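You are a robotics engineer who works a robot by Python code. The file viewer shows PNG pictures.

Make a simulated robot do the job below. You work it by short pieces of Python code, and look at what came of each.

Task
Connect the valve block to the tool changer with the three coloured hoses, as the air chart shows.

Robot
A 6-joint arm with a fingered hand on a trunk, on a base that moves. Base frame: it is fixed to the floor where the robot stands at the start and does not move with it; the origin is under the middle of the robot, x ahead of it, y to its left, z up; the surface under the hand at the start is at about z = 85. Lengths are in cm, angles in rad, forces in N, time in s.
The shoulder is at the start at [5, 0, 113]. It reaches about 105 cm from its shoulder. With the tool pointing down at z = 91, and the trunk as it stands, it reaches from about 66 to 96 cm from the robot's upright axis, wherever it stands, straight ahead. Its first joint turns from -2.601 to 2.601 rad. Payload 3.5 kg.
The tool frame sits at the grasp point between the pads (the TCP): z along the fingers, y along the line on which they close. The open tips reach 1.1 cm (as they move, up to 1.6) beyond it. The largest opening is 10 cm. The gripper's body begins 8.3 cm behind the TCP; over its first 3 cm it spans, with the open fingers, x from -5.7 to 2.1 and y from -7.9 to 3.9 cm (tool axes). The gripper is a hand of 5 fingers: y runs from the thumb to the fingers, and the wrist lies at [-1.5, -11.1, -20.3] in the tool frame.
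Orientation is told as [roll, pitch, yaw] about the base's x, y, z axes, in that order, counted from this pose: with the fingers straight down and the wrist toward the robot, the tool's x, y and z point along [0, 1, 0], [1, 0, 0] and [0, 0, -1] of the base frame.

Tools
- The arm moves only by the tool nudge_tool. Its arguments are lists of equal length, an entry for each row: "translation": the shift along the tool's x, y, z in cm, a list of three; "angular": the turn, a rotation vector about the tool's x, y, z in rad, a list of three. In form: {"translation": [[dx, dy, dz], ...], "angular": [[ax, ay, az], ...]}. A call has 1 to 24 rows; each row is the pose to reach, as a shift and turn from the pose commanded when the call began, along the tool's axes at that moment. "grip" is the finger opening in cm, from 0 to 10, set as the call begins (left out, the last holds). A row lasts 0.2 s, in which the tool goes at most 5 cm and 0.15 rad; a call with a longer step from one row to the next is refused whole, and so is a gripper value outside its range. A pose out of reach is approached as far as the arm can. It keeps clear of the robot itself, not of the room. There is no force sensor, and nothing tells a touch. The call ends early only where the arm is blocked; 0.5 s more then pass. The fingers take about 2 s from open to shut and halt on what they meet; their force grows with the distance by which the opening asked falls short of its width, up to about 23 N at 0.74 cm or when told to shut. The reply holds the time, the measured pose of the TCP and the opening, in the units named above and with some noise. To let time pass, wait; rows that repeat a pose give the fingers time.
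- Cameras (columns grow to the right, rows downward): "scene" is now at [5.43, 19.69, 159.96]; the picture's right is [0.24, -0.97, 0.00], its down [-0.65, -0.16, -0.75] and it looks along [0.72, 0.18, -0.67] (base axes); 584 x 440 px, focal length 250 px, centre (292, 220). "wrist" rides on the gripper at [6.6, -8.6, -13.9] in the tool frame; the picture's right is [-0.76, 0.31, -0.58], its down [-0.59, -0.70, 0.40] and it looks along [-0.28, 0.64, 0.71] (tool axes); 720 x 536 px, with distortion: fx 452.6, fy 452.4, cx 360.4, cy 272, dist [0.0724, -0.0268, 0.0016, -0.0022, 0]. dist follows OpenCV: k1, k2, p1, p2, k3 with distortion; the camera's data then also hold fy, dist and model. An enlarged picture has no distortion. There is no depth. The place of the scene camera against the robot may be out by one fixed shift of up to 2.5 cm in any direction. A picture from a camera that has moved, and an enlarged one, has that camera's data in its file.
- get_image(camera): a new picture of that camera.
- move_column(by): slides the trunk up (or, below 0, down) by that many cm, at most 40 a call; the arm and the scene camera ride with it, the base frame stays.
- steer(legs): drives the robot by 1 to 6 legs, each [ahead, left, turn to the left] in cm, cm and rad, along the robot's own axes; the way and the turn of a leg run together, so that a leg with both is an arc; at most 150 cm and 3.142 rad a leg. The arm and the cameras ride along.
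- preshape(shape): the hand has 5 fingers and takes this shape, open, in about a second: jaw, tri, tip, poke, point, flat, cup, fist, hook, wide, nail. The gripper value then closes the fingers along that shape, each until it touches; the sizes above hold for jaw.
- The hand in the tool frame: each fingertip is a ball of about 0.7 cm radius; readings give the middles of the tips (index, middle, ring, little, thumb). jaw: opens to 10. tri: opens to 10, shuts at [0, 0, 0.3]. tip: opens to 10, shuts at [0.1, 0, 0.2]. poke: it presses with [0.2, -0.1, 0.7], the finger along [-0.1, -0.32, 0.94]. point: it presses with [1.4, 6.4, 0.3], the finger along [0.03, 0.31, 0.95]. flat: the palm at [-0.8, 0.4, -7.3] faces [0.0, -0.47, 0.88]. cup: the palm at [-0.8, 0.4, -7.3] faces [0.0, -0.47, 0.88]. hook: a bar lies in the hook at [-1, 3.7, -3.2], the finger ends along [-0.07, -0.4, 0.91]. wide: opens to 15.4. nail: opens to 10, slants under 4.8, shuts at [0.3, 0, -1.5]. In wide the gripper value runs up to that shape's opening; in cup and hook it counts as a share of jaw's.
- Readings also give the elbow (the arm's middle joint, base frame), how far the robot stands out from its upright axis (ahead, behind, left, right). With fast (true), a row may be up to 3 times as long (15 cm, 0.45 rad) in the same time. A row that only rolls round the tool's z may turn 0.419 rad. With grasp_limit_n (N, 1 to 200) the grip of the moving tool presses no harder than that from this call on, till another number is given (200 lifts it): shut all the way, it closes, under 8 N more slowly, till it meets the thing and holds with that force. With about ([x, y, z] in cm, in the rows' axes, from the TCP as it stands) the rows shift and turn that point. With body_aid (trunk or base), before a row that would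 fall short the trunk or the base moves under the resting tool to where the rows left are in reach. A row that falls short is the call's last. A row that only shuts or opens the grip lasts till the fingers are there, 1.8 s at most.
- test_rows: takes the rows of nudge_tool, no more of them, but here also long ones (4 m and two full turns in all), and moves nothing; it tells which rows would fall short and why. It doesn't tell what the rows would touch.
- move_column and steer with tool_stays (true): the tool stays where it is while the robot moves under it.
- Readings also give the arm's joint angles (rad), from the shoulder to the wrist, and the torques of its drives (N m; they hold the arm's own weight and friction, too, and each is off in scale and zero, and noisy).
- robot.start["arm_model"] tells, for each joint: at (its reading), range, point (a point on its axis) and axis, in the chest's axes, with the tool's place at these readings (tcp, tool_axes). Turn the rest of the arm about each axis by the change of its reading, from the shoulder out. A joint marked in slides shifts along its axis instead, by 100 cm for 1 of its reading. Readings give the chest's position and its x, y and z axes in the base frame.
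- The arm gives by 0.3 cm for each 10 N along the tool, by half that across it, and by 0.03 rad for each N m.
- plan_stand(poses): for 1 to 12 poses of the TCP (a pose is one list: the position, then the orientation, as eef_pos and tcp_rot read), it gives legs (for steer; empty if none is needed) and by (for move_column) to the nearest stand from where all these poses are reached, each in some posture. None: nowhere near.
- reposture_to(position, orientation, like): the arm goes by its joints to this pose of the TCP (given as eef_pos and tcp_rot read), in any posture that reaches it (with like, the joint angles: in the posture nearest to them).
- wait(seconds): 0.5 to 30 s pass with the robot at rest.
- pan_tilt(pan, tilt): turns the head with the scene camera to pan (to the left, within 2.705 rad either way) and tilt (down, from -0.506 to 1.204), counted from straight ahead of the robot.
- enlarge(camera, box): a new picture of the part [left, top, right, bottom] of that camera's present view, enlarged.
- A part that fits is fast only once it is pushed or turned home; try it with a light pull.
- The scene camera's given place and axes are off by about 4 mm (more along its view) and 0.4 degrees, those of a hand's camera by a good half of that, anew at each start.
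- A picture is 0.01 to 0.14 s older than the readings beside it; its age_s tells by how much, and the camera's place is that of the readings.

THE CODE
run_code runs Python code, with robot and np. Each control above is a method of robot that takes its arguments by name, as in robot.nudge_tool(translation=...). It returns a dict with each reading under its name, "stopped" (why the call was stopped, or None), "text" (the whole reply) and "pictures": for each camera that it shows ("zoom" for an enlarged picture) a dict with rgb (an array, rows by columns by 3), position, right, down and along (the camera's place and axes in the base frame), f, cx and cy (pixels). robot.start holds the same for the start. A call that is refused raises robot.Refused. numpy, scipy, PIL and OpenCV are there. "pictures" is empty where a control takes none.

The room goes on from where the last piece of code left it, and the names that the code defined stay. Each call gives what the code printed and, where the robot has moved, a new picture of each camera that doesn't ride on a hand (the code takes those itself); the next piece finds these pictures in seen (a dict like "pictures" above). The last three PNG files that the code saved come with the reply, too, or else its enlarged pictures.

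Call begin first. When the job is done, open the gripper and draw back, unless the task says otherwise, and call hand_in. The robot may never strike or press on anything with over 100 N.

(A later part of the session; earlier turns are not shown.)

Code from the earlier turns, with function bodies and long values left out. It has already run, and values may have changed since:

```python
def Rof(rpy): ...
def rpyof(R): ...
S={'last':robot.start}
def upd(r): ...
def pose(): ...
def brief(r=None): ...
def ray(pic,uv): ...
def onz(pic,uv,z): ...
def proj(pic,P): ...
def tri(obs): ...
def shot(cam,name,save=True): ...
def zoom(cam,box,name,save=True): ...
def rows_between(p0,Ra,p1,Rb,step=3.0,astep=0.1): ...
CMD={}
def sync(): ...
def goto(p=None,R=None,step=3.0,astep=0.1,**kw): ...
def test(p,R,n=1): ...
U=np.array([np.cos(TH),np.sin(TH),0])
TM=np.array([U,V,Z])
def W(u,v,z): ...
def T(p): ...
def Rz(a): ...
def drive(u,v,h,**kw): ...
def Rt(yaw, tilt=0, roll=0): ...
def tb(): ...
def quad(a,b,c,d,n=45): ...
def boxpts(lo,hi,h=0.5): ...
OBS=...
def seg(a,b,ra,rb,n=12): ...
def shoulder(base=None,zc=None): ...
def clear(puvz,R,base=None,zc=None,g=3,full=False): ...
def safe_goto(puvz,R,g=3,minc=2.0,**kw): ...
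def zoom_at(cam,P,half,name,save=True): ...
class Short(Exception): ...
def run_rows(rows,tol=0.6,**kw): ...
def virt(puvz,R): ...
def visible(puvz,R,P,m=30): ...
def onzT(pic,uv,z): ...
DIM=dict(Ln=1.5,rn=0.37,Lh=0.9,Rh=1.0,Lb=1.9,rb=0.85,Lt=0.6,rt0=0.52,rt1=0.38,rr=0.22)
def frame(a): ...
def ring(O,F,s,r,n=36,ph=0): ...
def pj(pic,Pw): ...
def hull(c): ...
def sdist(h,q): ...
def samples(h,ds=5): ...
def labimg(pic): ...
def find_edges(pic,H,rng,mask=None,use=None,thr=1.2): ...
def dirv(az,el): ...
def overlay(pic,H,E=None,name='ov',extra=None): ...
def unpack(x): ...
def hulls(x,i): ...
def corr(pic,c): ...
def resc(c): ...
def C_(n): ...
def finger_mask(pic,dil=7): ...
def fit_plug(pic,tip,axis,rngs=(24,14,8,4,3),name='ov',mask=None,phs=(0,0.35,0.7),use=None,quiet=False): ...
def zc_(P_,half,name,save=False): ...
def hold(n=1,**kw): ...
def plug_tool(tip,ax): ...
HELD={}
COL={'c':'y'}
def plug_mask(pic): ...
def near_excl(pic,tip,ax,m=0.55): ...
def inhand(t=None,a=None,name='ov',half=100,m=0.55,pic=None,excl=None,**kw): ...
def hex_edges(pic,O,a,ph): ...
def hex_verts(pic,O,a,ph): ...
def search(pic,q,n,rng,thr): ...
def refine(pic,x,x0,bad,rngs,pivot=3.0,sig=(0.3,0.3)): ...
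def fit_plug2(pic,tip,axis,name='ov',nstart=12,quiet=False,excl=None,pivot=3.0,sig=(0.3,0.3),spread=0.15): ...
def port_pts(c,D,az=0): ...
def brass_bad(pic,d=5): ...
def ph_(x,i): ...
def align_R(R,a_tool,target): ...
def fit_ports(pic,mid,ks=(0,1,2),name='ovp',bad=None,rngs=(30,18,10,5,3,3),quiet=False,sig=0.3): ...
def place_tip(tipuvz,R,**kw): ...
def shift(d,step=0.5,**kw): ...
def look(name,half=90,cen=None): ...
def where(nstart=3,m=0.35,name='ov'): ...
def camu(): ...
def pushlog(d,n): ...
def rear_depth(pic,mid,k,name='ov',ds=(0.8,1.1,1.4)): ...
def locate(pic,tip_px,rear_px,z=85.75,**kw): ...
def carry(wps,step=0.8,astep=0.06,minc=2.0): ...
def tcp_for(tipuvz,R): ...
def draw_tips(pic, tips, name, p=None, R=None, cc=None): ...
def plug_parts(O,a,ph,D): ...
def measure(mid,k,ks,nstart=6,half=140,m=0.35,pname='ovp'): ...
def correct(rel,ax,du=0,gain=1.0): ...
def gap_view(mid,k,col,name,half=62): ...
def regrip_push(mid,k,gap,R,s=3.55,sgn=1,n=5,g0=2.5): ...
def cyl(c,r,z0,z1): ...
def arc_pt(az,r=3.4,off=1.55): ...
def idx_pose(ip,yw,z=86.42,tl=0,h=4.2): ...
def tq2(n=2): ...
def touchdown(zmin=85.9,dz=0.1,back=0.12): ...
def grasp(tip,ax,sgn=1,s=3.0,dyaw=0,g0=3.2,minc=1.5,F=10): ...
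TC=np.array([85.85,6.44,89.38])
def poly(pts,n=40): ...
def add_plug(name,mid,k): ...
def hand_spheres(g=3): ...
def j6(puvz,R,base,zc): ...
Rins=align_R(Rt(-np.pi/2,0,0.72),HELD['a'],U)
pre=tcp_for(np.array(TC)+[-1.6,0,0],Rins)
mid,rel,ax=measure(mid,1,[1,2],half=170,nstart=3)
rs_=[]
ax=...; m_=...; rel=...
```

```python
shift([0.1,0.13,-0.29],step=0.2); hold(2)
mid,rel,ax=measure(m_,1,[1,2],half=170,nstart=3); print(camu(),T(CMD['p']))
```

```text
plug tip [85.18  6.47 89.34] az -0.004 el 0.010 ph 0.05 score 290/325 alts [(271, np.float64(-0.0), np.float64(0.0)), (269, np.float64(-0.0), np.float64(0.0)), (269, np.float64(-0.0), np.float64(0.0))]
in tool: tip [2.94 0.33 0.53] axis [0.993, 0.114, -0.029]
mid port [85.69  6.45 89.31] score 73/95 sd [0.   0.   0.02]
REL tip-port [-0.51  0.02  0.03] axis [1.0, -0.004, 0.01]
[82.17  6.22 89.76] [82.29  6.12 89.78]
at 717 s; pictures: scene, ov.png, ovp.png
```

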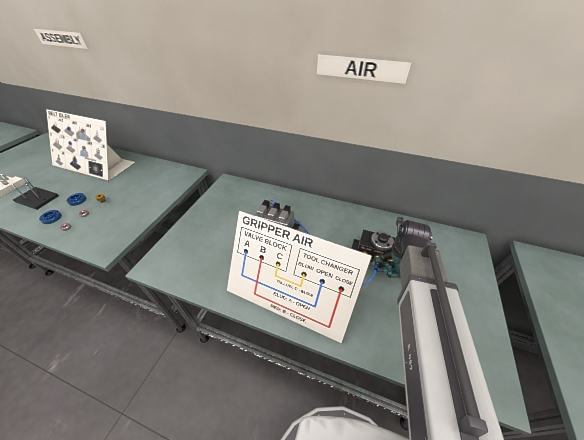

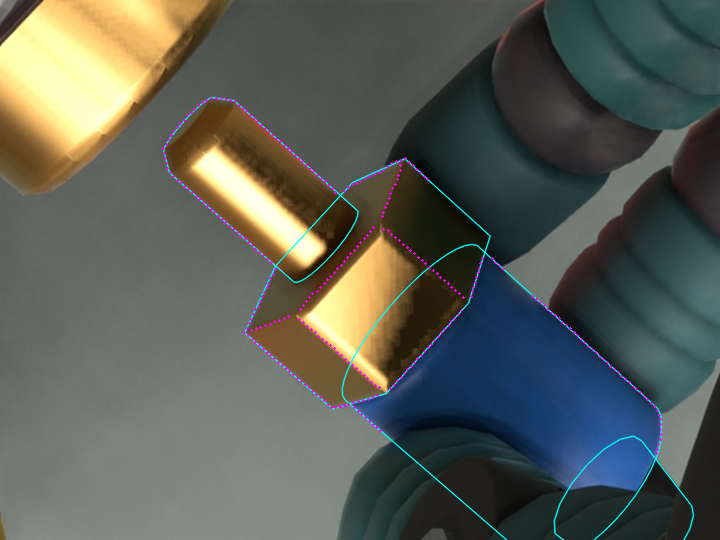

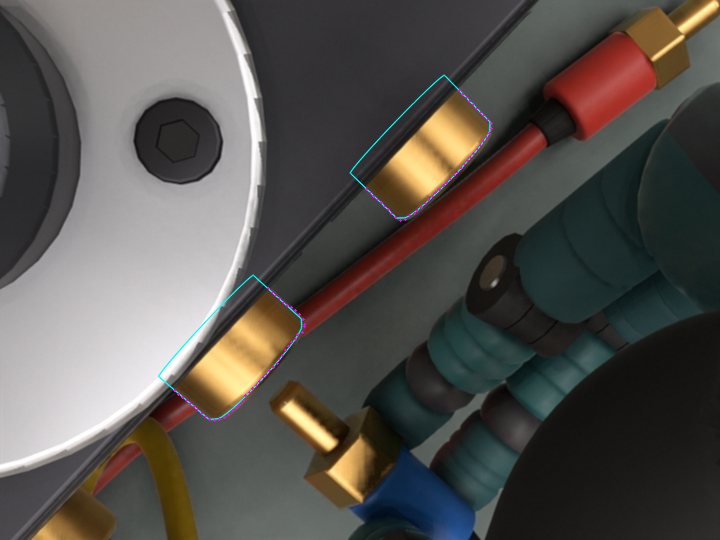

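```python
pushlog([0.3,0,0],3); look('lk')
```

```text
cmd [82.59  6.12 89.78] tcp(cam) [82.66  6.13 89.95] lag [-0.07 -0.01 -0.18] tq [-0.12, 16.02, -0.55, -4.34, 0.03, 0.08, -0.05] gap 1.22
cmd [82.89  6.12 89.78] tcp(cam) [82.8   6.24 89.97] lag [ 0.1  -0.12 -0.19] tq [-0.54, 16.29, -0.4, -4.14, 0.0, 0.06, -0.03] gap 1.22
cmd [83.19  6.12 89.78] tcp(cam) [83.14  6.2  89.72] lag [ 0.05 -0.08  0.06] tq [0.04, 17.3, -0.39, -1.33, 0.15, 0.82, 0.02] gap 1.22
[[0.97, 1.32, 0.29], [-0.87, 1.07, 0.36], [-2.34, -2.02, -5.53], [-3.22, -1.63, -6.23], [-0.05, -1.26, 0.33]] [0.04, 17.3, -0.39, -1.33, 0.15, 0.82, 0.02]
at 720 s; pictures: scene, lk.png
```

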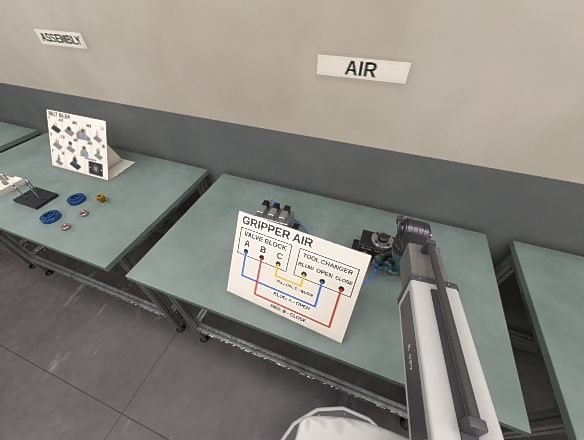

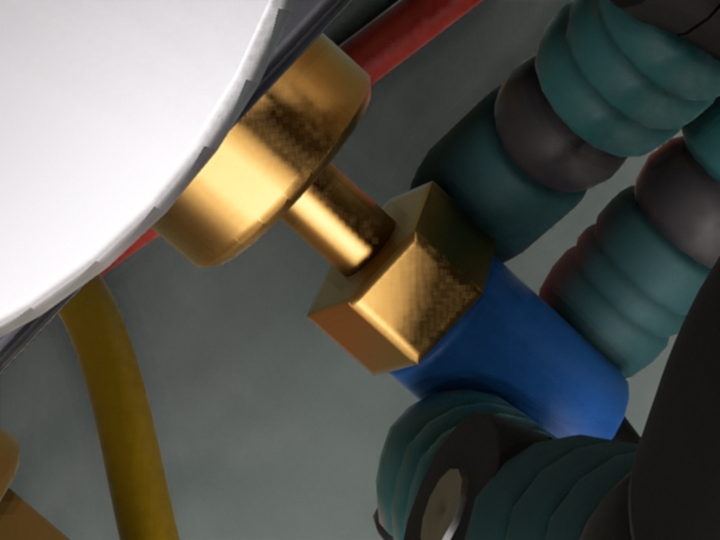

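```python
hold(3,grip=0,grasp_limit_n=200); pushlog([0.3,0,0],4); look('lk')
```

```text
cmd [83.49  6.12 89.78] tcp(cam) [83.44  6.12 89.7 ] lag [ 0.06 -0.01  0.08] tq [-1.67, 19.85, -0.28, 0.0, 0.79, 1.37, 0.12] gap 0.6
cmd [83.79  6.12 89.78] tcp(cam) [83.53  6.13 89.81] lag [ 0.27 -0.01 -0.04] tq [-1.01, 20.63, -0.06, 3.64, 0.72, 2.3, 0.18] gap 0.64
cmd [84.09  6.12 89.78] tcp(cam) [83.79  6.13 89.83] lag [ 0.3  -0.02 -0.05] tq [-1.11, 21.19, -0.61, 9.77, 0.73, 3.29, 0.43] gap 0.64
cmd [84.39  6.12 89.78] tcp(cam) [84.23  6.13 89.7 ] lag [ 0.17 -0.01  0.08] tq [0.45, 20.99, -0.91, 7.59, 0.36, 2.92, 0.35] gap 0.68
[[0.77, 1.15, 0.27], [-0.78, 0.94, 0.33], [-2.3, -1.88, -5.51], [-3.22, -1.63, -6.23], [0.07, -1.38, 0.26]] [0.45, 20.99, -0.91, 7.59, 0.36, 2.92, 0.35]
at 724 s; pictures: scene, lk.png
```

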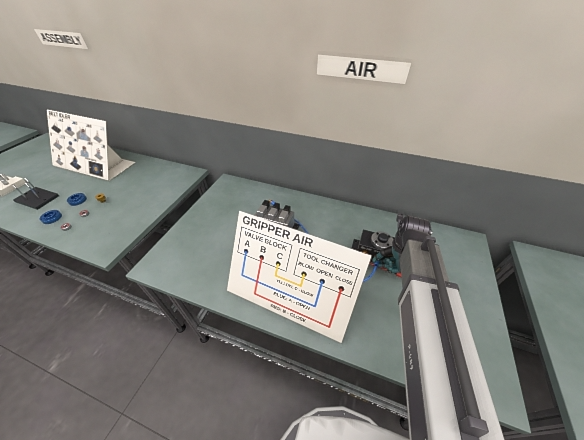

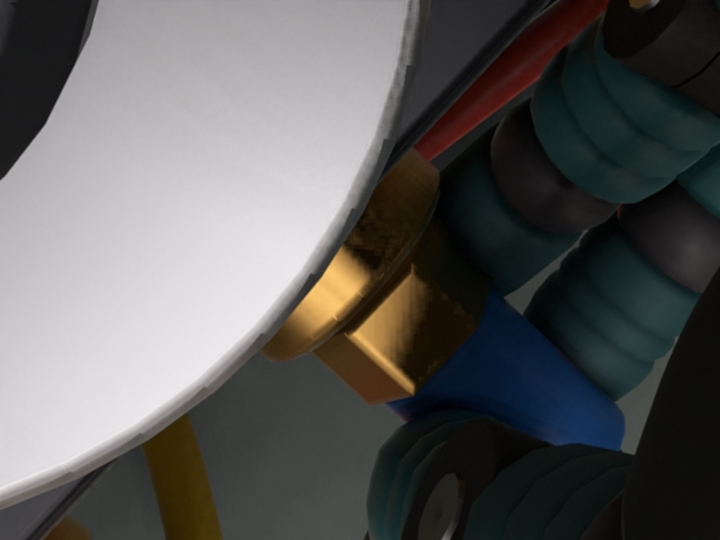

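```python
for i in range(3):
    pushlog([0.2,0,0],1)
    if S['last']['joint torques'][3]>17: break
look('lk')
```

```text
cmd [84.59  6.12 89.78] tcp(cam) [84.2   6.22 89.82] lag [ 0.39 -0.1  -0.04] tq [-0.29, 20.67, -0.64, 10.16, 0.13, 3.32, 0.38] gap 0.68
cmd [84.79  6.12 89.78] tcp(cam) [84.33  6.09 89.78] lag [ 0.46  0.02 -0.  ] tq [0.0, 20.24, -1.05, 10.73, 0.24, 3.34, 0.22] gap 0.78
cmd [84.99  6.12 89.78] tcp(cam) [84.4   6.12 89.95] lag [ 0.59 -0.   -0.17] tq [1.53, 22.17, -0.78, 15.57, -0.01, 4.29, 0.43] gap 0.79
[[0.73, 1.12, 0.32], [-1.17, 0.89, 0.37], [-2.3, -1.88, -5.51], [-3.22, -1.63, -6.23], [-0.25, -1.38, 0.22]] [1.53, 22.17, -0.78, 15.57, -0.01, 4.29, 0.43]
at 726 s; pictures: scene, lk.png
```

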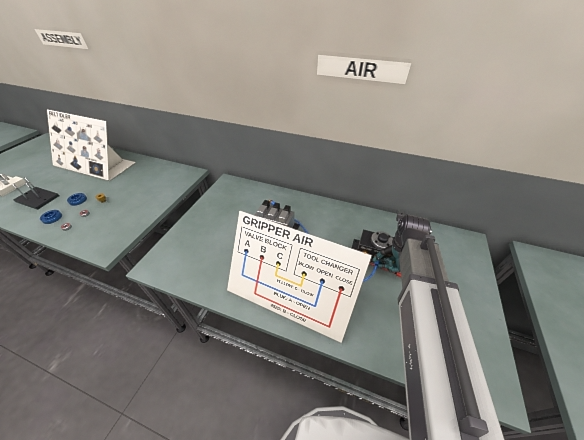

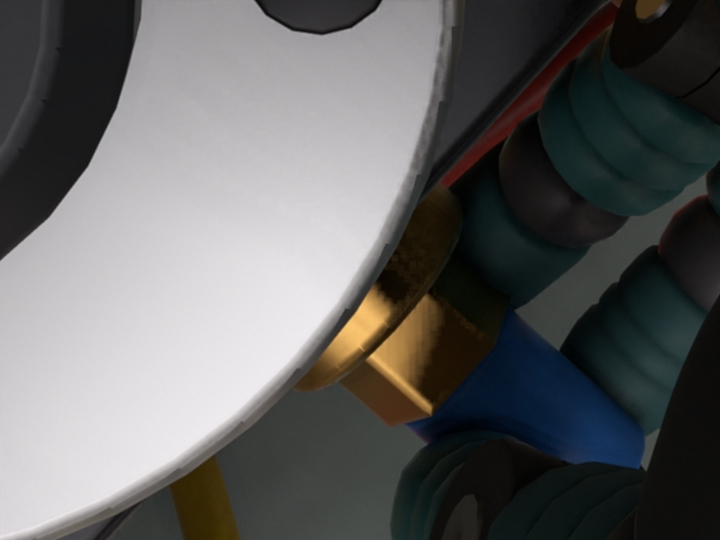

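```python
pushlog([-0.45,0,0],2); pushlog([-0.15,0,0],3); look('lk')
shift([0.35,0,0],step=0.2); hold(3,grip=2.5)
up=-T(CMD['R'][:,2]); print(safe_goto(T(CMD['p'])+up*4+[-0.5,0,0],CMD['R'],g=2.5,step=0.8,minc=-1))
print(safe_goto((79.4,6.5,95),Rt(-np.pi/2,0,0.6),g=2.5,minc=1.5)); hold(2)
gap_view(TC,1,'b','gv'); shot('wrist','w86')
```

```text
cmd [84.54  6.12 89.78] tcp(cam) [84.45  6.09 89.81] lag [ 0.09  0.02 -0.04] tq [-0.76, 18.8, -0.09, 2.15, 0.99, 1.47, 0.03] gap 0.75
cmd [84.09  6.12 89.78] tcp(cam) [84.24  6.11 89.85] lag [-0.15  0.01 -0.07] tq [-1.97, 16.6, -0.46, -5.09, 0.98, -0.04, -0.19] gap 0.74
cmd [83.94  6.12 89.78] tcp(cam) [84.22  6.12 89.84] lag [-0.28 -0.   -0.06] tq [-2.09, 14.36, -0.43, -8.74, 0.9, -0.67, -0.25] gap 0.74
cmd [83.79  6.12 89.78] tcp(cam) [84.14  6.21 89.82] lag [-0.35 -0.09 -0.04] tq [-2.08, 13.13, -0.48, -13.75, 0.62, -1.92, -0.43] gap 0.73
cmd [83.64  6.12 89.78] tcp(cam) [84.14  6.2  89.81] lag [-0.49 -0.08 -0.03] tq [-2.22, 12.98, -0.33, -13.25, 0.42, -2.03, -0.39] gap 0.72
[[0.78, 1.18, 0.36], [-1.17, 0.89, 0.37], [-2.3, -1.88, -5.51], [-3.22, -1.63, -6.23], [-0.01, -1.3, 0.29]] [-2.22, 12.98, -0.33, -13.25, 0.42, -2.03, -0.39]
(-0.2, 'fing-changer')
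(3.3, 'fing-changer')
at 736 s; pictures: scene, lk.png, gv.png, w86.png
```

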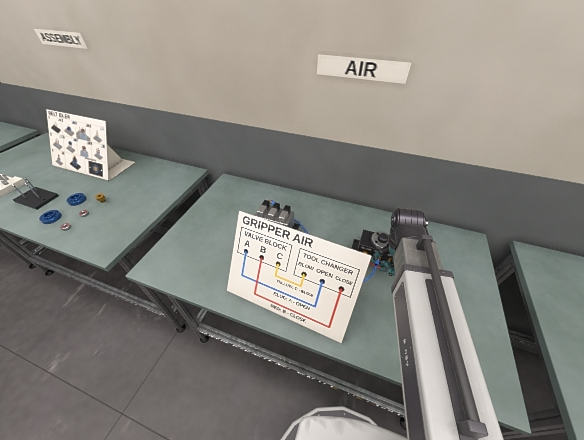

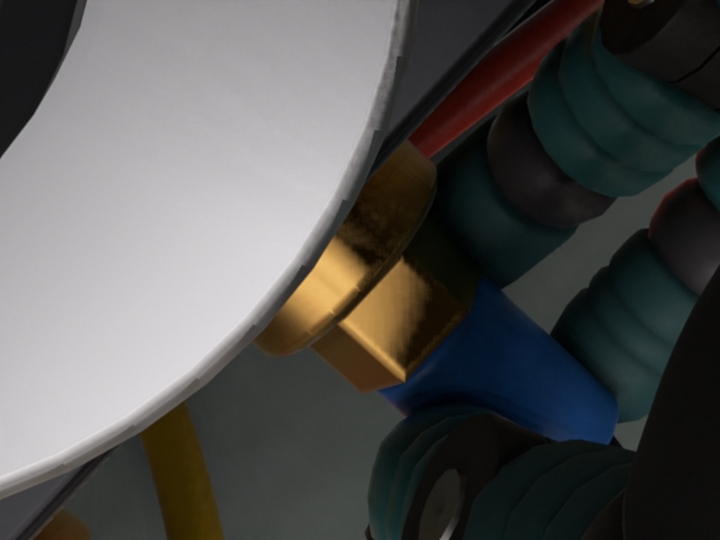

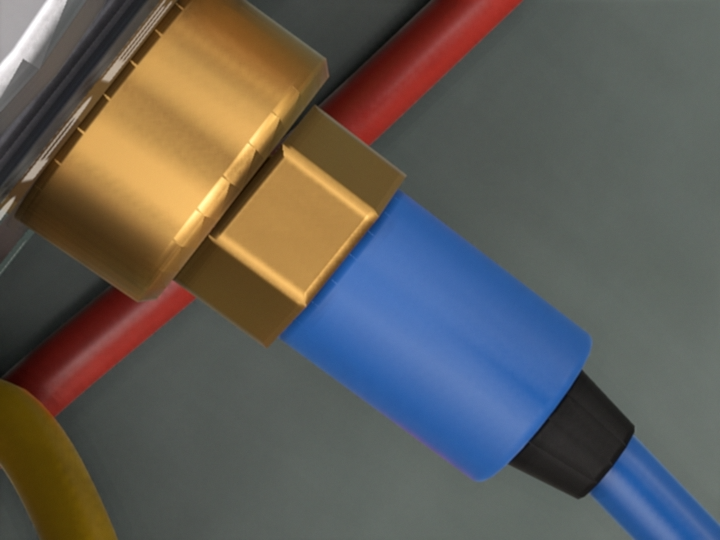

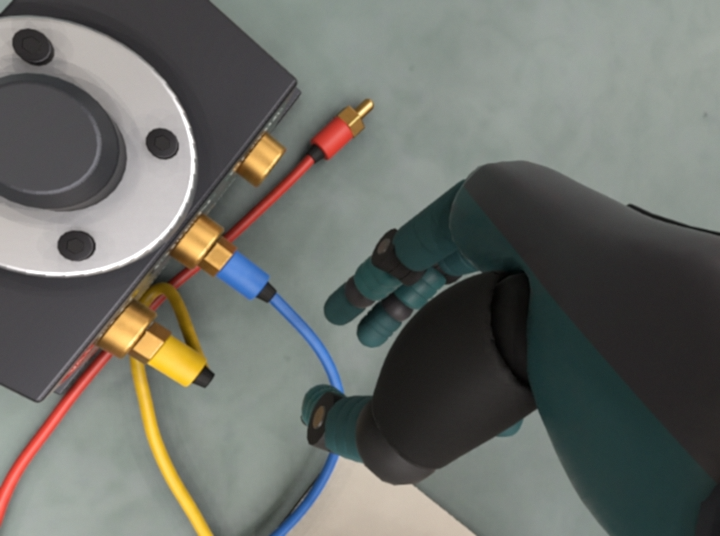

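```python
add_plug('plugB1',TC,1); COL['c']='r'
pic=C_('w86')
t0=onz(pic,(372,101),85.75); r0=onz(pic,(311,156),85.75); a0=(t0-r0)/np.linalg.norm(t0-r0); print(T(t0),T(a0))
pz=zc_(t0-a0*1.8,70,'zr'); rtip,rax=fit_plug2(pz,t0,a0,excl=near_excl(pz,t0,a0,0.7),nstart=3)
az=np.arctan2(T(rax)[1],T(rax)[0]); g=T(rtip-rax*3.0)
print('minus',az+np.pi/2,clear((g[0],g[1],86.2),Rt(az+np.pi/2),None,None,g=3.0))
for c,a_ in [((82,-2.6),-0.8),((81.5,-3),-0.8),((81,-3.5),-0.9),((81,-3),-0.6),((80.5,-3.5),-1.0)]:
    print(c,a_,'| -x:',clear((c[0],c[1],86.2),Rt(a_+np.pi/2),None,None,g=3.0))
    for base in [(19,-4,0),(18,-15,0)]:
        print('      +x',base,j6((c[0],c[1],86.2),Rt(a_-np.pi/2),base,120.6),clear((c[0],c[1],86.2),Rt(a_-np.pi/2),base,120.6,g=3.0))
```

```text
[83.83 -5.93 85.75] [-0.18 -0.98  0.  ]
plug tip [83.84 -5.8  85.77] az -1.735 el 0.008 ph -0.39 score 208/220 alts [(200, np.float64(-1.74), np.float64(0.01)), (200, np.float64(-1.74), np.float64(0.01)), (160, np.float64(-1.74), np.float64(0.01))]
minus -0.16455120355591402 L=51.3 fing-changer -0.1 palm-changer 0.6 thumb-changer 4.2 palm-table 4.5
(82, -2.6) -0.8 | -x: L=53.6 fing-changer 0.5 palm-changer 1.9 fing-plugB1 4.1 palm-table 4.5
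      +x (19, -4, 0) 1.889 L=67.2 thumb-changer -1.2 boom-chart 2.0 palm-changer 2.0 wrist-changer 3.0
      +x (18, -15, 0) 1.948 L=70.6 thumb-changer -1.2 palm-changer 2.0 wrist-changer 3.0 thumb-plugB1 3.6
(81.5, -3) -0.8 | -x: L=53.2 fing-changer 1.0 palm-changer 2.5 palm-table 4.5 fing-plugB1 4.5
      +x (19, -4, 0) 1.885 L=66.6 thumb-changer -0.5 boom-chart 2.2 palm-changer 2.4 wrist-changer 3.4
      +x (18, -15, 0) 1.946 L=70.0 thumb-changer -0.5 palm-changer 2.4 wrist-changer 3.4 thumb-plugB1 4.0
(81, -3.5) -0.9 | -x: L=51.9 fing-changer 1.7 palm-changer 3.4 palm-table 4.5 fing-plugB1 5.2
      +x (19, -4, 0) 1.913 L=66.8 thumb-changer 0.1 palm-changer 2.5 boom-chart 3.1 wrist-changer 3.5
      +x (18, -15, 0) 1.967 L=70.0 thumb-changer 0.1 palm-changer 2.5 wrist-changer 3.5 palm-table 4.5
(81, -3) -0.6 | -x: L=54.7 fing-changer 1.3 palm-changer 2.2 fing-plugB1 4.1 palm-table 4.5
      +x (19, -4, 0) 1.809 L=64.5 thumb-changer 0.5 boom-chart 1.1 palm-changer 3.3 thumb-plugB1 3.4
      +x (18, -15, 0) 1.885 L=68.2 thumb-changer 0.5 palm-changer 3.3 thumb-plugB1 3.4 boom-chart 3.8
(80.5, -3.5) -1.0 | -x: L=50.6 fing-changer 2.1 palm-changer 4.0 palm-table 4.5 fing-plugB1 5.4
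      +x (19, -4, 0) 1.94 L=66.9 thumb-changer 0.3 palm-changer 2.7 wrist-changer 3.7 boom-chart 3.7
      +x (18, -15, 0) 1.986 L=70.0 thumb-changer 0.3 palm-changer 2.7 wrist-changer 3.7 palm-table 4.5
at 736 s; pictures: ov.png
```

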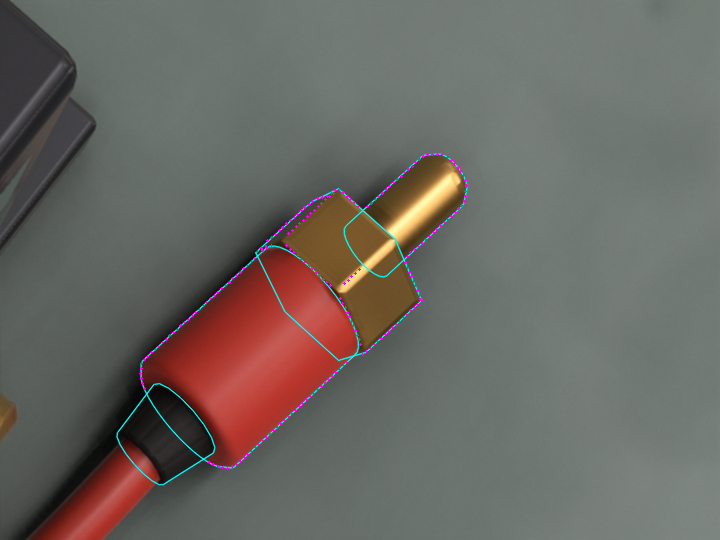

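```python
o=OBS['changer']; print(o.min(0),o.max(0)); 
for z0 in (85,86,88,90,92,94): 
    s=o[(o[:,2]>=z0)&(o[:,2]<z0+1)]; 
    if len(s): print(z0,s.min(0),s.max(0))
res=[]
for s in (2.7,3.0):
  for dy in (-0.3,-0.15,0):
    for tilt in (-0.3,-0.15,0,0.15,0.3):
      for roll in (-0.2,-0.1,0):
        gg=T(rtip-rax*s); L,oo=clear((gg[0],gg[1],86.2),Rt(az+np.pi/2+dy,tilt,roll),(15,-4,0),120.6,g=2.4,full=True); k=min(oo,key=oo.get)
        res.append((round(oo[k],1),k,s,dy,tilt,roll,round(L,1)))
res.sort(reverse=True)
for r in res[:25]: print(r)
```

```text
[85.9 -3.5 84.5] [95.5 16.5 96.3]
85 [87.1  -3.5  85.17] [95.5  16.5  85.93]
86 [87.2  -1.   86.41] [95.4  14.   86.89]
88 [85.9 -1.  88.3] [95.4 14.  88.8]
90 [85.9  -1.   90.06] [95.4  14.   90.71]
92 [87.2  -1.   92.14] [95.4  14.   92.62]
94 [87.79  2.6  94.28] [94.61  9.91 94.7 ]
(0.5, 'fing-changer', 3.0, 0, 0.3, -0.2, np.float64(51.8))
(0.5, 'fing-changer', 3.0, -0.15, 0.3, -0.2, np.float64(51.3))
(0.5, 'fing-changer', 2.7, 0, 0.3, -0.2, np.float64(51.7))
(0.5, 'fing-changer', 2.7, -0.15, 0.3, -0.2, np.float64(51.2))
(0.5, 'fing-changer', 2.7, -0.3, 0.3, -0.2, np.float64(51.2))
(0.4, 'fing-changer', 3.0, 0, 0.3, -0.1, np.float64(53.0))
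(0.4, 'fing-changer', 3.0, 0, 0.15, -0.2, np.float64(51.8))
(0.4, 'fing-changer', 3.0, -0.3, 0.3, -0.2, np.float64(51.2))
(0.4, 'fing-changer', 2.7, 0, 0.3, -0.1, np.float64(53.0))
(0.4, 'fing-changer', 2.7, 0, 0.15, -0.2, np.float64(51.8))
(0.4, 'fing-changer', 2.7, -0.15, 0.15, -0.2, np.float64(51.7))
(0.4, 'fing-changer', 2.7, -0.3, 0.15, -0.2, np.float64(52.1))
(0.3, 'fing-changer', 3.0, 0, 0.15, -0.1, np.float64(53.1))
(0.3, 'fing-changer', 3.0, 0, 0, -0.2, np.float64(52.1))
(0.3, 'fing-changer', 3.0, -0.15, 0.3, -0.1, np.float64(52.4))
(0.3, 'fing-changer', 3.0, -0.15, 0.15, -0.2, np.float64(51.8))
(0.3, 'fing-changer', 3.0, -0.3, 0.3, -0.1, np.float64(52.1))
(0.3, 'fing-changer', 3.0, -0.3, 0.15, -0.2, np.float64(52.2))
(0.3, 'fing-changer', 2.7, 0, 0.3, 0, np.float64(54.5))
(0.3, 'fing-changer', 2.7, 0, 0.15, -0.1, np.float64(53.0))
(0.3, 'fing-changer', 2.7, 0, 0, -0.2, np.float64(52.1))
(0.3, 'fing-changer', 2.7, -0.15, 0.3, -0.1, np.float64(52.3))
(0.3, 'fing-changer', 2.7, -0.15, 0, -0.2, np.float64(52.5))
(0.3, 'fing-changer', 2.7, -0.3, 0.3, -0.1, np.float64(52.1))
(0.3, 'fing-changer', 2.7, -0.3, 0, -0.2, np.float64(53.3))
at 736 s; pictures: none, as the robot has not moved
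```

```python
for s in (1.8,2.2):
  for dy,tilt,roll in [(0,0,0),(0,0.2,-0.1),(-0.2,0.2,-0.1),(0,0.3,-0.1)]:
    gg=T(rtip-rax*s)+[-0.15,0,0]; print(s,dy,tilt,roll,clear((gg[0],gg[1],86.3),Rt(az+np.pi/2+dy,tilt,roll),(15,-12,0),120.6,g=2.4))
for c,a_ in [((79.5,-3.5),-0.8),((79,-4),-0.7),((79.5,-3.0),-0.6),((80,-3.5),-0.5)]:
    for base in [(18,-15,0),(17,-25,0)]:
        print(c,a_,'+x',base,j6((c[0],c[1],86.2),Rt(a_-np.pi/2),base,120.6),clear((c[0],c[1],86.2),Rt(a_-np.pi/2),base,120.6,g=3.0))
```

```text
1.8 0 0 0 L=55.2 fing-changer 0.4 palm-changer 1.7 thumb-changer 4.2 palm-table 4.5
1.8 0 0.2 -0.1 L=52.9 fing-changer 0.6 palm-changer 3.4 palm-table 4.1 thumb-changer 4.2
1.8 -0.2 0.2 -0.1 L=52.9 fing-changer 0.6 palm-changer 3.6 thumb-changer 4.0 palm-table 4.1
1.8 0 0.3 -0.1 L=52.6 fing-changer 0.7 palm-table 3.7 palm-changer 4.1 thumb-changer 4.2
2.2 0 0 0 L=55.3 fing-changer 0.4 palm-changer 1.3 thumb-changer 4.2 palm-table 4.5
2.2 0 0.2 -0.1 L=53.0 fing-changer 0.5 palm-changer 3.1 palm-table 4.1 thumb-changer 4.1
2.2 -0.2 0.2 -0.1 L=53.0 fing-changer 0.5 palm-changer 3.2 thumb-changer 4.0 palm-table 4.1
2.2 0 0.3 -0.1 L=52.7 fing-changer 0.6 palm-table 3.7 palm-changer 3.7 thumb-changer 4.1
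(79.5, -3.5) -0.8 +x (18, -15, 0) 1.941 L=68.0 thumb-changer 1.4 palm-changer 4.0 wrist-changer 4.4 thumb-plugB1 4.4
(79.5, -3.5) -0.8 +x (17, -25, 0) 1.985 L=72.5 thumb-changer 1.4 palm-changer 4.0 wrist-changer 4.4 thumb-plugB1 4.4
(79, -4) -0.7 +x (18, -15, 0) 1.909 L=66.7 thumb-changer 2.2 palm-table 4.5 thumb-plugB1 4.6 boom-chart 4.7
(79, -4) -0.7 +x (17, -25, 0) 1.961 L=71.3 thumb-changer 2.2 palm-table 4.5 thumb-plugB1 4.6 palm-changer 4.7
(79.5, -3.0) -0.6 +x (18, -15, 0) 1.883 L=66.8 thumb-changer 2.0 thumb-plugB1 3.4 boom-chart 3.4 palm-table 4.5
(79.5, -3.0) -0.6 +x (17, -25, 0) 1.94 L=71.6 thumb-changer 2.0 thumb-plugB1 3.4 palm-table 4.5 palm-changer 4.6
(80, -3.5) -0.5 +x (18, -15, 0) 1.844 L=66.3 thumb-changer 1.9 boom-chart 3.3 thumb-plugB1 3.6 cam-changer 4.2
(80, -3.5) -0.5 +x (17, -25, 0) 1.907 L=71.1 thumb-changer 1.9 thumb-plugB1 3.6 cam-changer 4.2 palm-changer 4.4
at 736 s; pictures: none, as the robot has not moved
```

```python
print(safe_goto((80,-4,95),Rt(-np.pi/2,0,0.35),g=2.5,minc=2))
drive(15.5,-20,0,tool_stays=True)
gg=T(rtip-rax*2.5)+[-0.15,0,0]; Rg=Rt(az+np.pi/2,0.15,-0.05)
print(safe_goto((82,-5,94),Rt(-0.8,0.05,0.1),g=2.5,minc=2,astep=0.14))
print(safe_goto((gg[0]-0.5,gg[1]-0.5,91),Rg,g=2.5,minc=0.8,step=1.5,astep=0.12)); hold(2); tb()
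pz=zc_(rtip-rax*2.2,90,'zr',True); shot('wrist','w87')
```

```text
(4.7, 'fing-plugB1')
base uv [ 15.53 -20.27] h 0.002 stopped None
(5.0, 'fing-changer')
(1.9, 'fing-changer')
t 744.6 uvz [83.7  -3.82 91.06] rot [ 0.15 -0.05 -0.17] gap 2.3 q [-0.26, 1.377, 0.0, 0.052, -0.257, -0.698, 0.625] stopped None
at 745 s; pictures: scene, zr.png, w87.png
```

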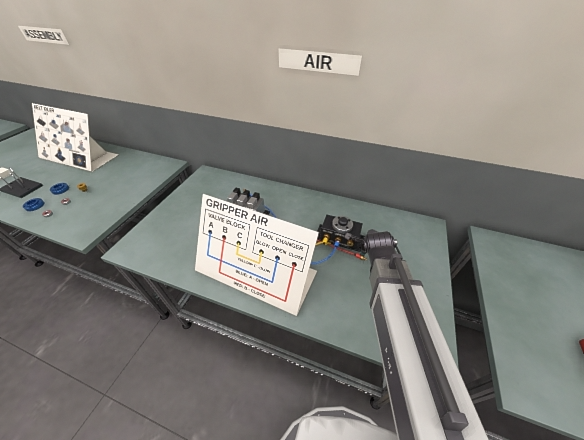

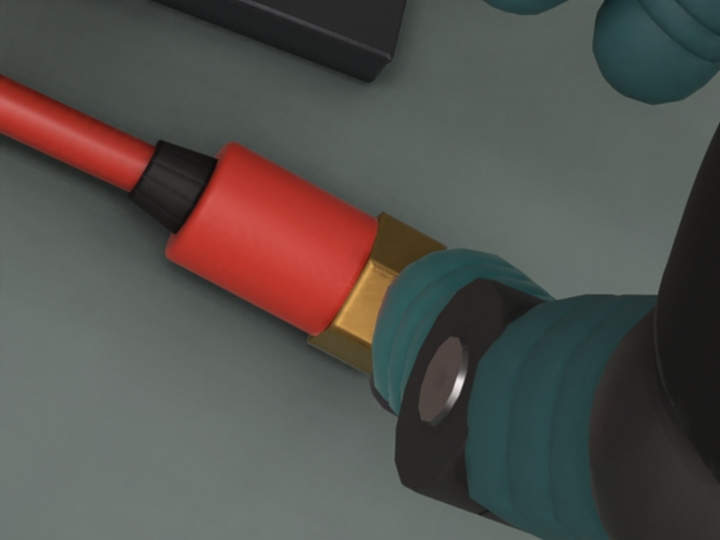

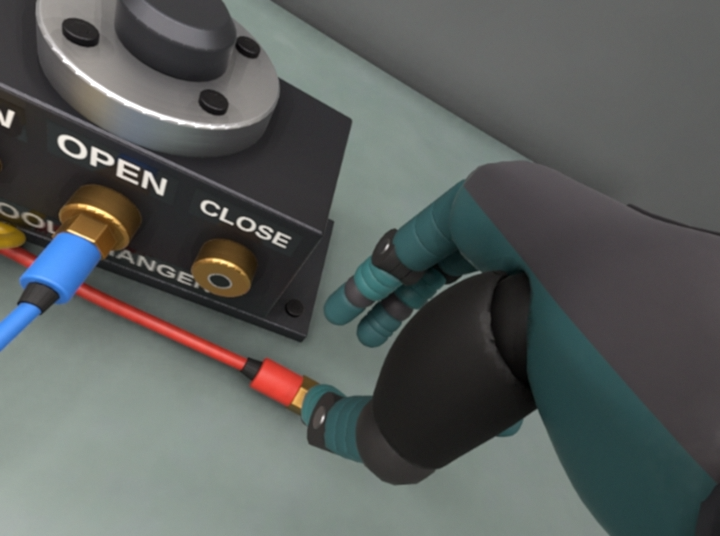

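```python
print('boot end',T(onz(pz,(147,168),85.75)),'expected',T(rtip-rax*4.55), DIM)
print('body/nut',T(onz(pz,(350,270),85.75)),'expected',T(rtip-rax*2.1))
print('plate corner',T(onz(pz,(372,81),85.0)))
```

```text
boot end [84.5  -1.01 85.75] expected [84.59 -1.31 85.74] {'Ln': np.float64(1.3635077746038888), 'rn': 0.35, 'Lh': 0.89, 'Rh': 0.866, 'Lb': 1.99, 'rb': 0.75, 'Lt': 0.67, 'rt0': 0.485, 'rt1': 0.368, 'rr': 0.22, 'tf': np.float64(0.2595580966622259), 'tl': np.float64(0.13894115214161626)}
body/nut [84.14 -3.67 85.75] expected [84.19 -3.73 85.76]
plate corner [87.07 -3.56 85.  ]
at 745 s; pictures: none, as the robot has not moved
```

```python
print(safe_goto((gg[0]-0.1,gg[1],88.2),Rg,g=2.4,minc=0.2,step=0.8))
print(safe_goto((gg[0],gg[1],86.75),Rg,g=2.4,minc=0.2,step=0.5)); tb(); print(S['last']['joint torques'])
hold(3,grip=1.9); touchdown(back=0.15); tb()
hold(grip=0,grasp_limit_n=8); r=hold(4); tb(); print(r['fingertips']); shot('wrist','w88')
```

```text
(1.3, 'fing-changer')
(0.7, 'fing-changer')
t 747.0 uvz [84.1  -3.27 86.67] rot [ 0.15 -0.05 -0.17] gap 2.3 q [-0.269, 1.302, 0.0, 0.068, -0.29, -0.628, 0.668] stopped None
[0.15, 15.08, 0.21, -6.94, -0.26, 0.84, -0.01]
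[(np.float64(86.65), np.float64(86.75), np.float64(-0.1)), (np.float64(86.55), np.float64(86.63), np.float64(-0.7)), (np.float64(86.45), np.float64(86.49), np.float64(0.1)), (np.float64(86.35), np.float64(86.41), np.float64(-0.3)), (np.float64(86.25), np.float64(86.16), np.float64(-1.3)), (np.float64(86.15), np.float64(86.13), np.float64(-2.2))]
t 752.4 uvz [84.21 -3.39 86.15] rot [ 0.15 -0.05 -0.18] gap 1.76 q [-0.267, 1.293, 0.0, 0.07, -0.291, -0.621, 0.672] stopped None
t 754.6 uvz [84.2  -3.4  86.14] rot [ 0.15 -0.05 -0.18] gap 1.15 q [-0.267, 1.293, 0.0, 0.07, -0.293, -0.62, 0.674] stopped None
[[0.7, 1.18, 0.35], [-0.87, 1.14, 0.37], [-2.23, -1.91, -5.49], [-3.08, -1.7, -6.29], [-0.01, -1.39, 0.19]]
at 755 s; pictures: scene, w88.png
```

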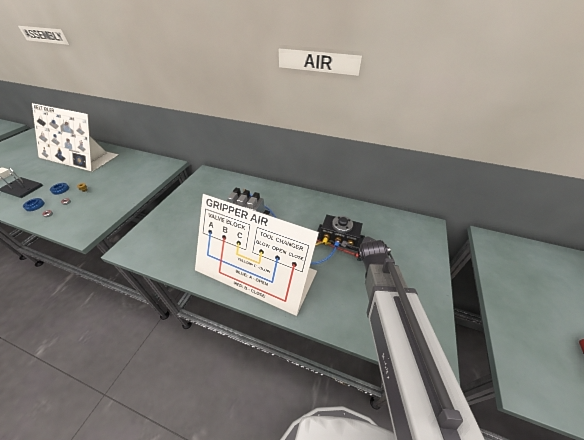

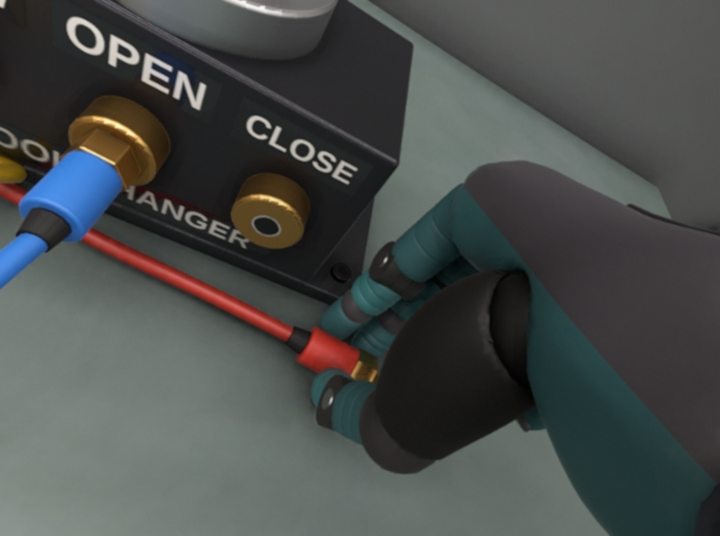

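```python
carry([((83.6,-3.3,86.8),Rg)],step=0.3,minc=0.2)
carry([((81.5,-3.2,86.9),Rt(0.1,0.1,0)),((80.3,-3.4,86.9),Rt(0.55,0.05,0)),((79.9,-3.55,86.8),Rt(1.05,0.03,0))],step=0.5,astep=0.06,minc=0.8)
shot('wrist','w89')
```

```text
(1.0, 'fing-changer') [83.71 -3.35 86.77] gap 1.12 tipdist 2.55 [[0.7, 1.18, 0.35], [-0.87, 1.14, 0.37], [-0.13, -1.39, 0.15]]
(1.6, 'fing-changer') [81.53 -3.31 86.8 ] gap 1.11 tipdist 2.55 [[0.7, 1.18, 0.35], [-0.87, 1.14, 0.37], [0.04, -1.39, 0.19]]
(2.3, 'fing-changer') [80.26 -3.44 86.91] gap 1.0 tipdist 2.48 [[0.94, 1.19, 0.31], [-0.87, 1.14, 0.37], [-0.11, -1.31, 0.32]]
(3.0, 'fing-changer') [79.97 -3.47 86.77] gap 0.99 tipdist 2.55 [[0.94, 1.19, 0.31], [-0.87, 1.14, 0.37], [-0.17, -1.39, 0.29]]
at 762 s; pictures: scene, w89.png
```

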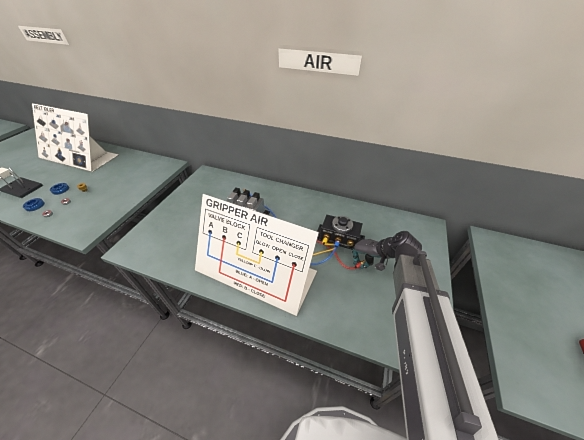

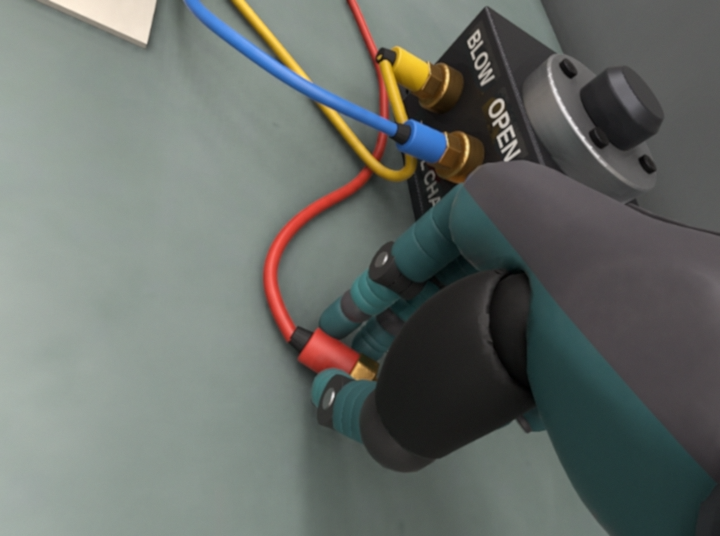

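```python
shift([0,0,-0.5],step=0.25); hold(4,grip=2.8); hold(2)
shift([0,0,6],step=1.0); hold(1); shot('wrist','w90')
for y_,p_ in ((0.2,(80,-6,94)),(-0.7,(80,-6,94)),(-1.5,(80,-5,93))):
    print(safe_goto(p_,Rt(y_,0,0.1),g=3,minc=2,astep=0.14))
print(safe_goto((79.5,-3.3,90.5),Rt(-2.1,0,0.1),g=3.2,grip=3.2,minc=2,astep=0.12,grasp_limit_n=200)); hold(2); tb(); shot('wrist','w91')
```

```text
(4.1, 'fing-changer')
(5.3, 'fing-changer')
(4.8, 'boom-chart')
(3.9, 'thumb-changer')
t 775.1 uvz [79.64 -3.42 90.4 ] rot [ 0.   0.1 -2.1] gap 3.02 q [-0.377, 1.44, 0.0, 0.197, -0.339, -1.868, 2.452] stopped None
at 775 s; pictures: scene, w90.png, w91.png
```

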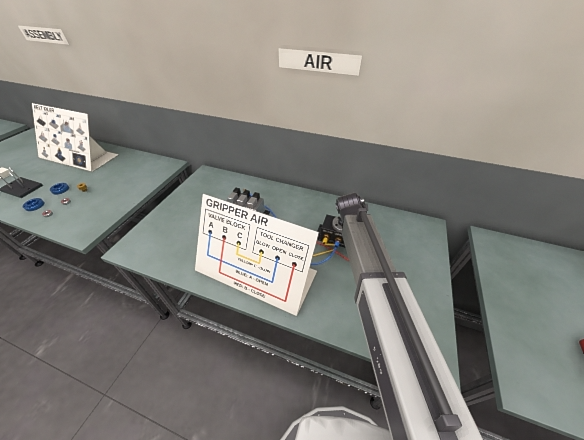

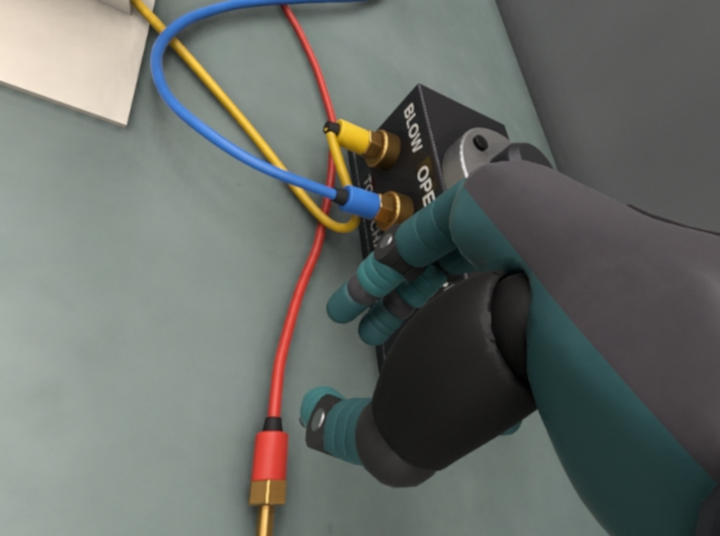

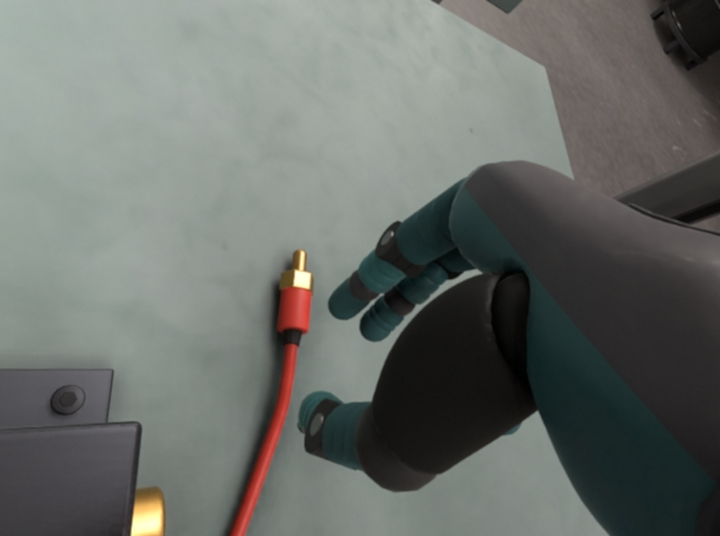

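```python
pic=C_('w91')
t0=onz(pic,(300,251),85.75); r0=onz(pic,(292,343),85.75); a0=(t0-r0)/np.linalg.norm(t0-r0); print(T(t0),T(a0))
pz=zc_(t0-a0*1.8,70,'zr'); rtip,rax=fit_plug2(pz,t0,a0,excl=near_excl(pz,t0,a0,0.7),nstart=3)
az=np.arctan2(T(rax)[1],T(rax)[0]); g=T(rtip-rax*3.05); print(az,g)
for base in [(19,-8,0),(19.5,-2,0),(19.5,3,0),(19.5,8,0)]:
    for dy in (0.15,0.3):
        R_=Rt(az-np.pi/2+dy,0,0.02); wr=np.array([g[0],g[1],86.2])+TM@R_@[-1.5,-11.1,-20.3]; sh=shoulder(base,120.6)
        print(base,dy,j6((g[0],g[1],86.2),R_,base,120.6),'relyaw',round(az-np.pi/2+dy-np.arctan2(wr[1]-sh[1],wr[0]-sh[0]),2),clear((g[0],g[1],86.2),R_,base,120.6))
```

```text
[79.26 -9.63 85.75] [-0.11 -0.99  0.  ]
plug tip [79.27 -9.59 85.77] az -1.688 el 0.009 ph 0.93 score 245/255 alts [(241, np.float64(-1.69), np.float64(0.01)), (241, np.float64(-1.69), np.float64(0.01)), (186, np.float64(-1.69), np.float64(0.01))]
-1.687526655243249 [79.62 -6.56 85.74]
(19, -8, 0) 0.15 1.989 relyaw -3.16 L=67.7 palm-changer 3.6 thumb-changer 3.9 palm-table 4.4 wrist-changer 5.3
(19, -8, 0) 0.3 1.985 relyaw -3.03 L=67.4 thumb-changer 3.2 palm-changer 3.6 palm-table 4.4 wrist-changer 5.0
(19.5, -2, 0) 0.15 1.986 relyaw -3.07 L=67.2 palm-changer 3.6 thumb-changer 3.9 palm-table 4.4 wrist-changer 5.3
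(19.5, -2, 0) 0.3 1.974 relyaw -2.94 L=66.8 thumb-changer 3.2 palm-changer 3.6 palm-table 4.4 wrist-changer 5.0
(19.5, 3, 0) 0.15 1.982 relyaw -2.99 L=67.6 palm-changer 3.6 thumb-changer 3.9 palm-table 4.4 wrist-changer 5.3
(19.5, 3, 0) 0.3 1.964 relyaw -2.86 L=67.0 thumb-changer 3.2 palm-changer 3.6 palm-table 4.4 wrist-changer 5.0
(19.5, 8, 0) 0.15 1.976 relyaw -2.92 L=68.3 palm-changer 3.6 thumb-changer 3.9 palm-table 4.4 wrist-changer 5.3
(19.5, 8, 0) 0.3 1.951 relyaw -2.79 L=67.7 thumb-changer 3.2 palm-changer 3.6 boom-chart 4.4 palm-table 4.4
at 775 s; pictures: ov.png
```

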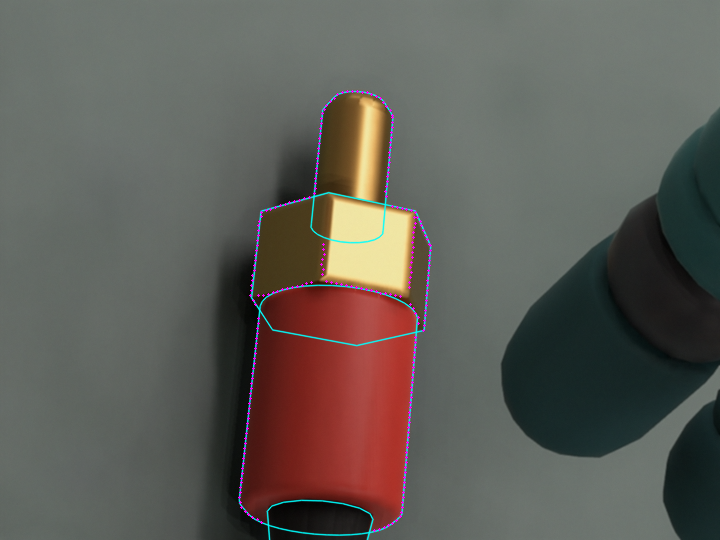

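```python
print(safe_goto((79.6,-7,91.5),Rt(-2.5,0,0.25),g=3.2,minc=2))
print(clear((79.6,-7,91.5),Rt(-2.5,0,0.25),(19.3,5,0),120.6))
drive(19.3,5,0,tool_stays=True); tb()
yw=az-np.pi/2+0.18
print(safe_goto((g[0],g[1],90),Rt(yw,0,0.1),g=3.2,step=1.5,astep=0.1)); hold(2); tb()
pz=zc_(rtip-rax*1.8,80,'zr'); rtip,rax=fit_plug2(pz,rtip,rax,excl=near_excl(pz,rtip,rax,0.6),nstart=3)
az=np.arctan2(T(rax)[1],T(rax)[0]); g=T(rtip-rax*3.05); yw=az-np.pi/2+0.16
print(test(W(g[0],g[1],86.1),Rt(yw,0,0.0)))
```

```text
(3.8, 'thumb-changer')
L=59.8 thumb-changer 5.2 boom-chart 6.3 palm-changer 8.6 palm-table 9.2
base uv [19.07  5.87] h 0.007 stopped None
t 782.3 uvz [79.68 -6.67 91.32] rot [-0.01  0.25 -2.5 ] gap 3.02 q [0.136, 1.457, 0.0, 0.122, -0.276, -1.745, 2.358] stopped None
(4.6, 'thumb-changer')
t 784.7 uvz [79.64 -6.53 90.04] rot [ 0.    0.1  -3.08] gap 3.02 q [0.161, 1.431, 0.0, 0.176, -0.122, -1.958, 2.908] stopped None
plug tip [79.07 -9.55 85.82] az -1.694 el 0.002 ph -0.13 score 271/287 alts [(255, np.float64(-1.69), np.float64(0.0)), (255, np.float64(-1.69), np.float64(0.0)), (214, np.float64(-1.69), np.float64(0.0))]
every row is in reach
fingertips at the last pose, as now bent (base frame): [[77.4, 4.0, 85.8], [77.1, 5.7, 85.8], [80.8, 7.8, 90.3], [80.5, 8.8, 91.1], [81.9, 5.7, 85.9]]
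at 785 s; pictures: scene, ov.png
```

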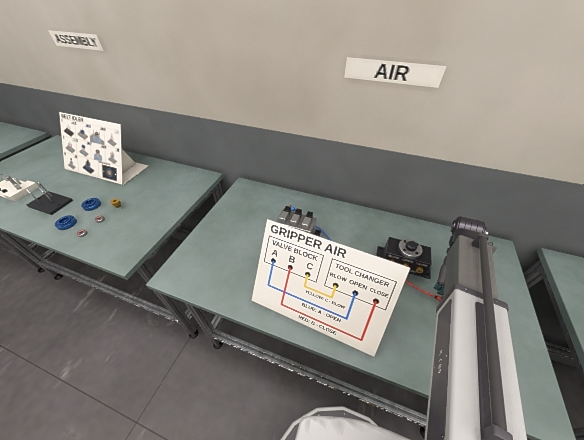

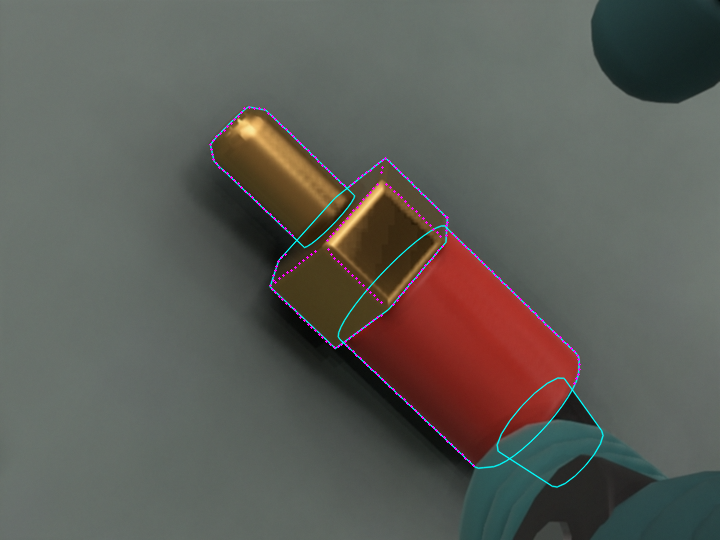

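```python
g=T(rtip-rax*3.1); R=Rt(yw,0,0.005)
print(safe_goto((g[0],g[1],88.2),Rt(yw,0,0.06),g=3.2,step=0.8,minc=1.5))
print(safe_goto((g[0],g[1],86.65),R,g=3.2,step=0.6,minc=1.5)); tb()
hold(3,grip=1.9); touchdown(back=0.13); tb()
hold(grip=0,grasp_limit_n=11); r=hold(4); tb(); print(r['fingertips'])
HELD['t']=np.array([3.05,0.3,0.45]); HELD['a']=np.array([0.99,0.13,0])
inhand(nstart=3); shot('wrist','w92')
```

```text
(4.6, 'thumb-changer')
(3.8, 'palm-changer')
t 786.7 uvz [79.47 -6.41 86.83] rot [ 0.    0.01 -3.1 ] gap 3.02 q [0.159, 1.372, 0.0, 0.202, -0.122, -1.998, 2.936] stopped None
[(np.float64(86.55), np.float64(86.71), np.float64(0.5)), (np.float64(86.45), np.float64(86.63), np.float64(-0.3)), (np.float64(86.35), np.float64(86.34), np.float64(-0.2)), (np.float64(86.25), np.float64(86.34), np.float64(-0.2)), (np.float64(86.15), np.float64(86.21), np.float64(0.6)), (np.float64(86.05), np.float64(86.15), np.float64(-0.7)), (np.float64(85.95), np.float64(86.17), np.float64(-3.0))]
t 792.8 uvz [79.44 -6.34 86.24] rot [-0.    0.01 -3.1 ] gap 1.81 q [0.159, 1.365, 0.0, 0.204, -0.12, -1.988, 2.937] stopped None
t 794.7 uvz [79.54 -6.38 86.19] rot [-0.    0.01 -3.1 ] gap 1.3 q [0.159, 1.363, 0.0, 0.204, -0.122, -1.99, 2.937] stopped None
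[[0.81, 1.39, 0.38], [-0.92, 1.17, 0.33], [-2.23, -1.98, -5.34], [-3.13, -1.79, -6.12], [0.04, -1.34, 0.27]]
plug tip [79.03 -9.69 85.72] az -1.679 el -0.001 ph 0.94 score 204/220 alts [(200, np.float64(-1.68), np.float64(-0.0)), (170, np.float64(-1.68), np.float64(-0.0)), (170, np.float64(-1.68), np.float64(-0.0))]
in tool: tip [3.29 0.64 0.46] axis [0.989, 0.146, -0.001]
at 795 s; pictures: scene, ov.png, w92.png
```

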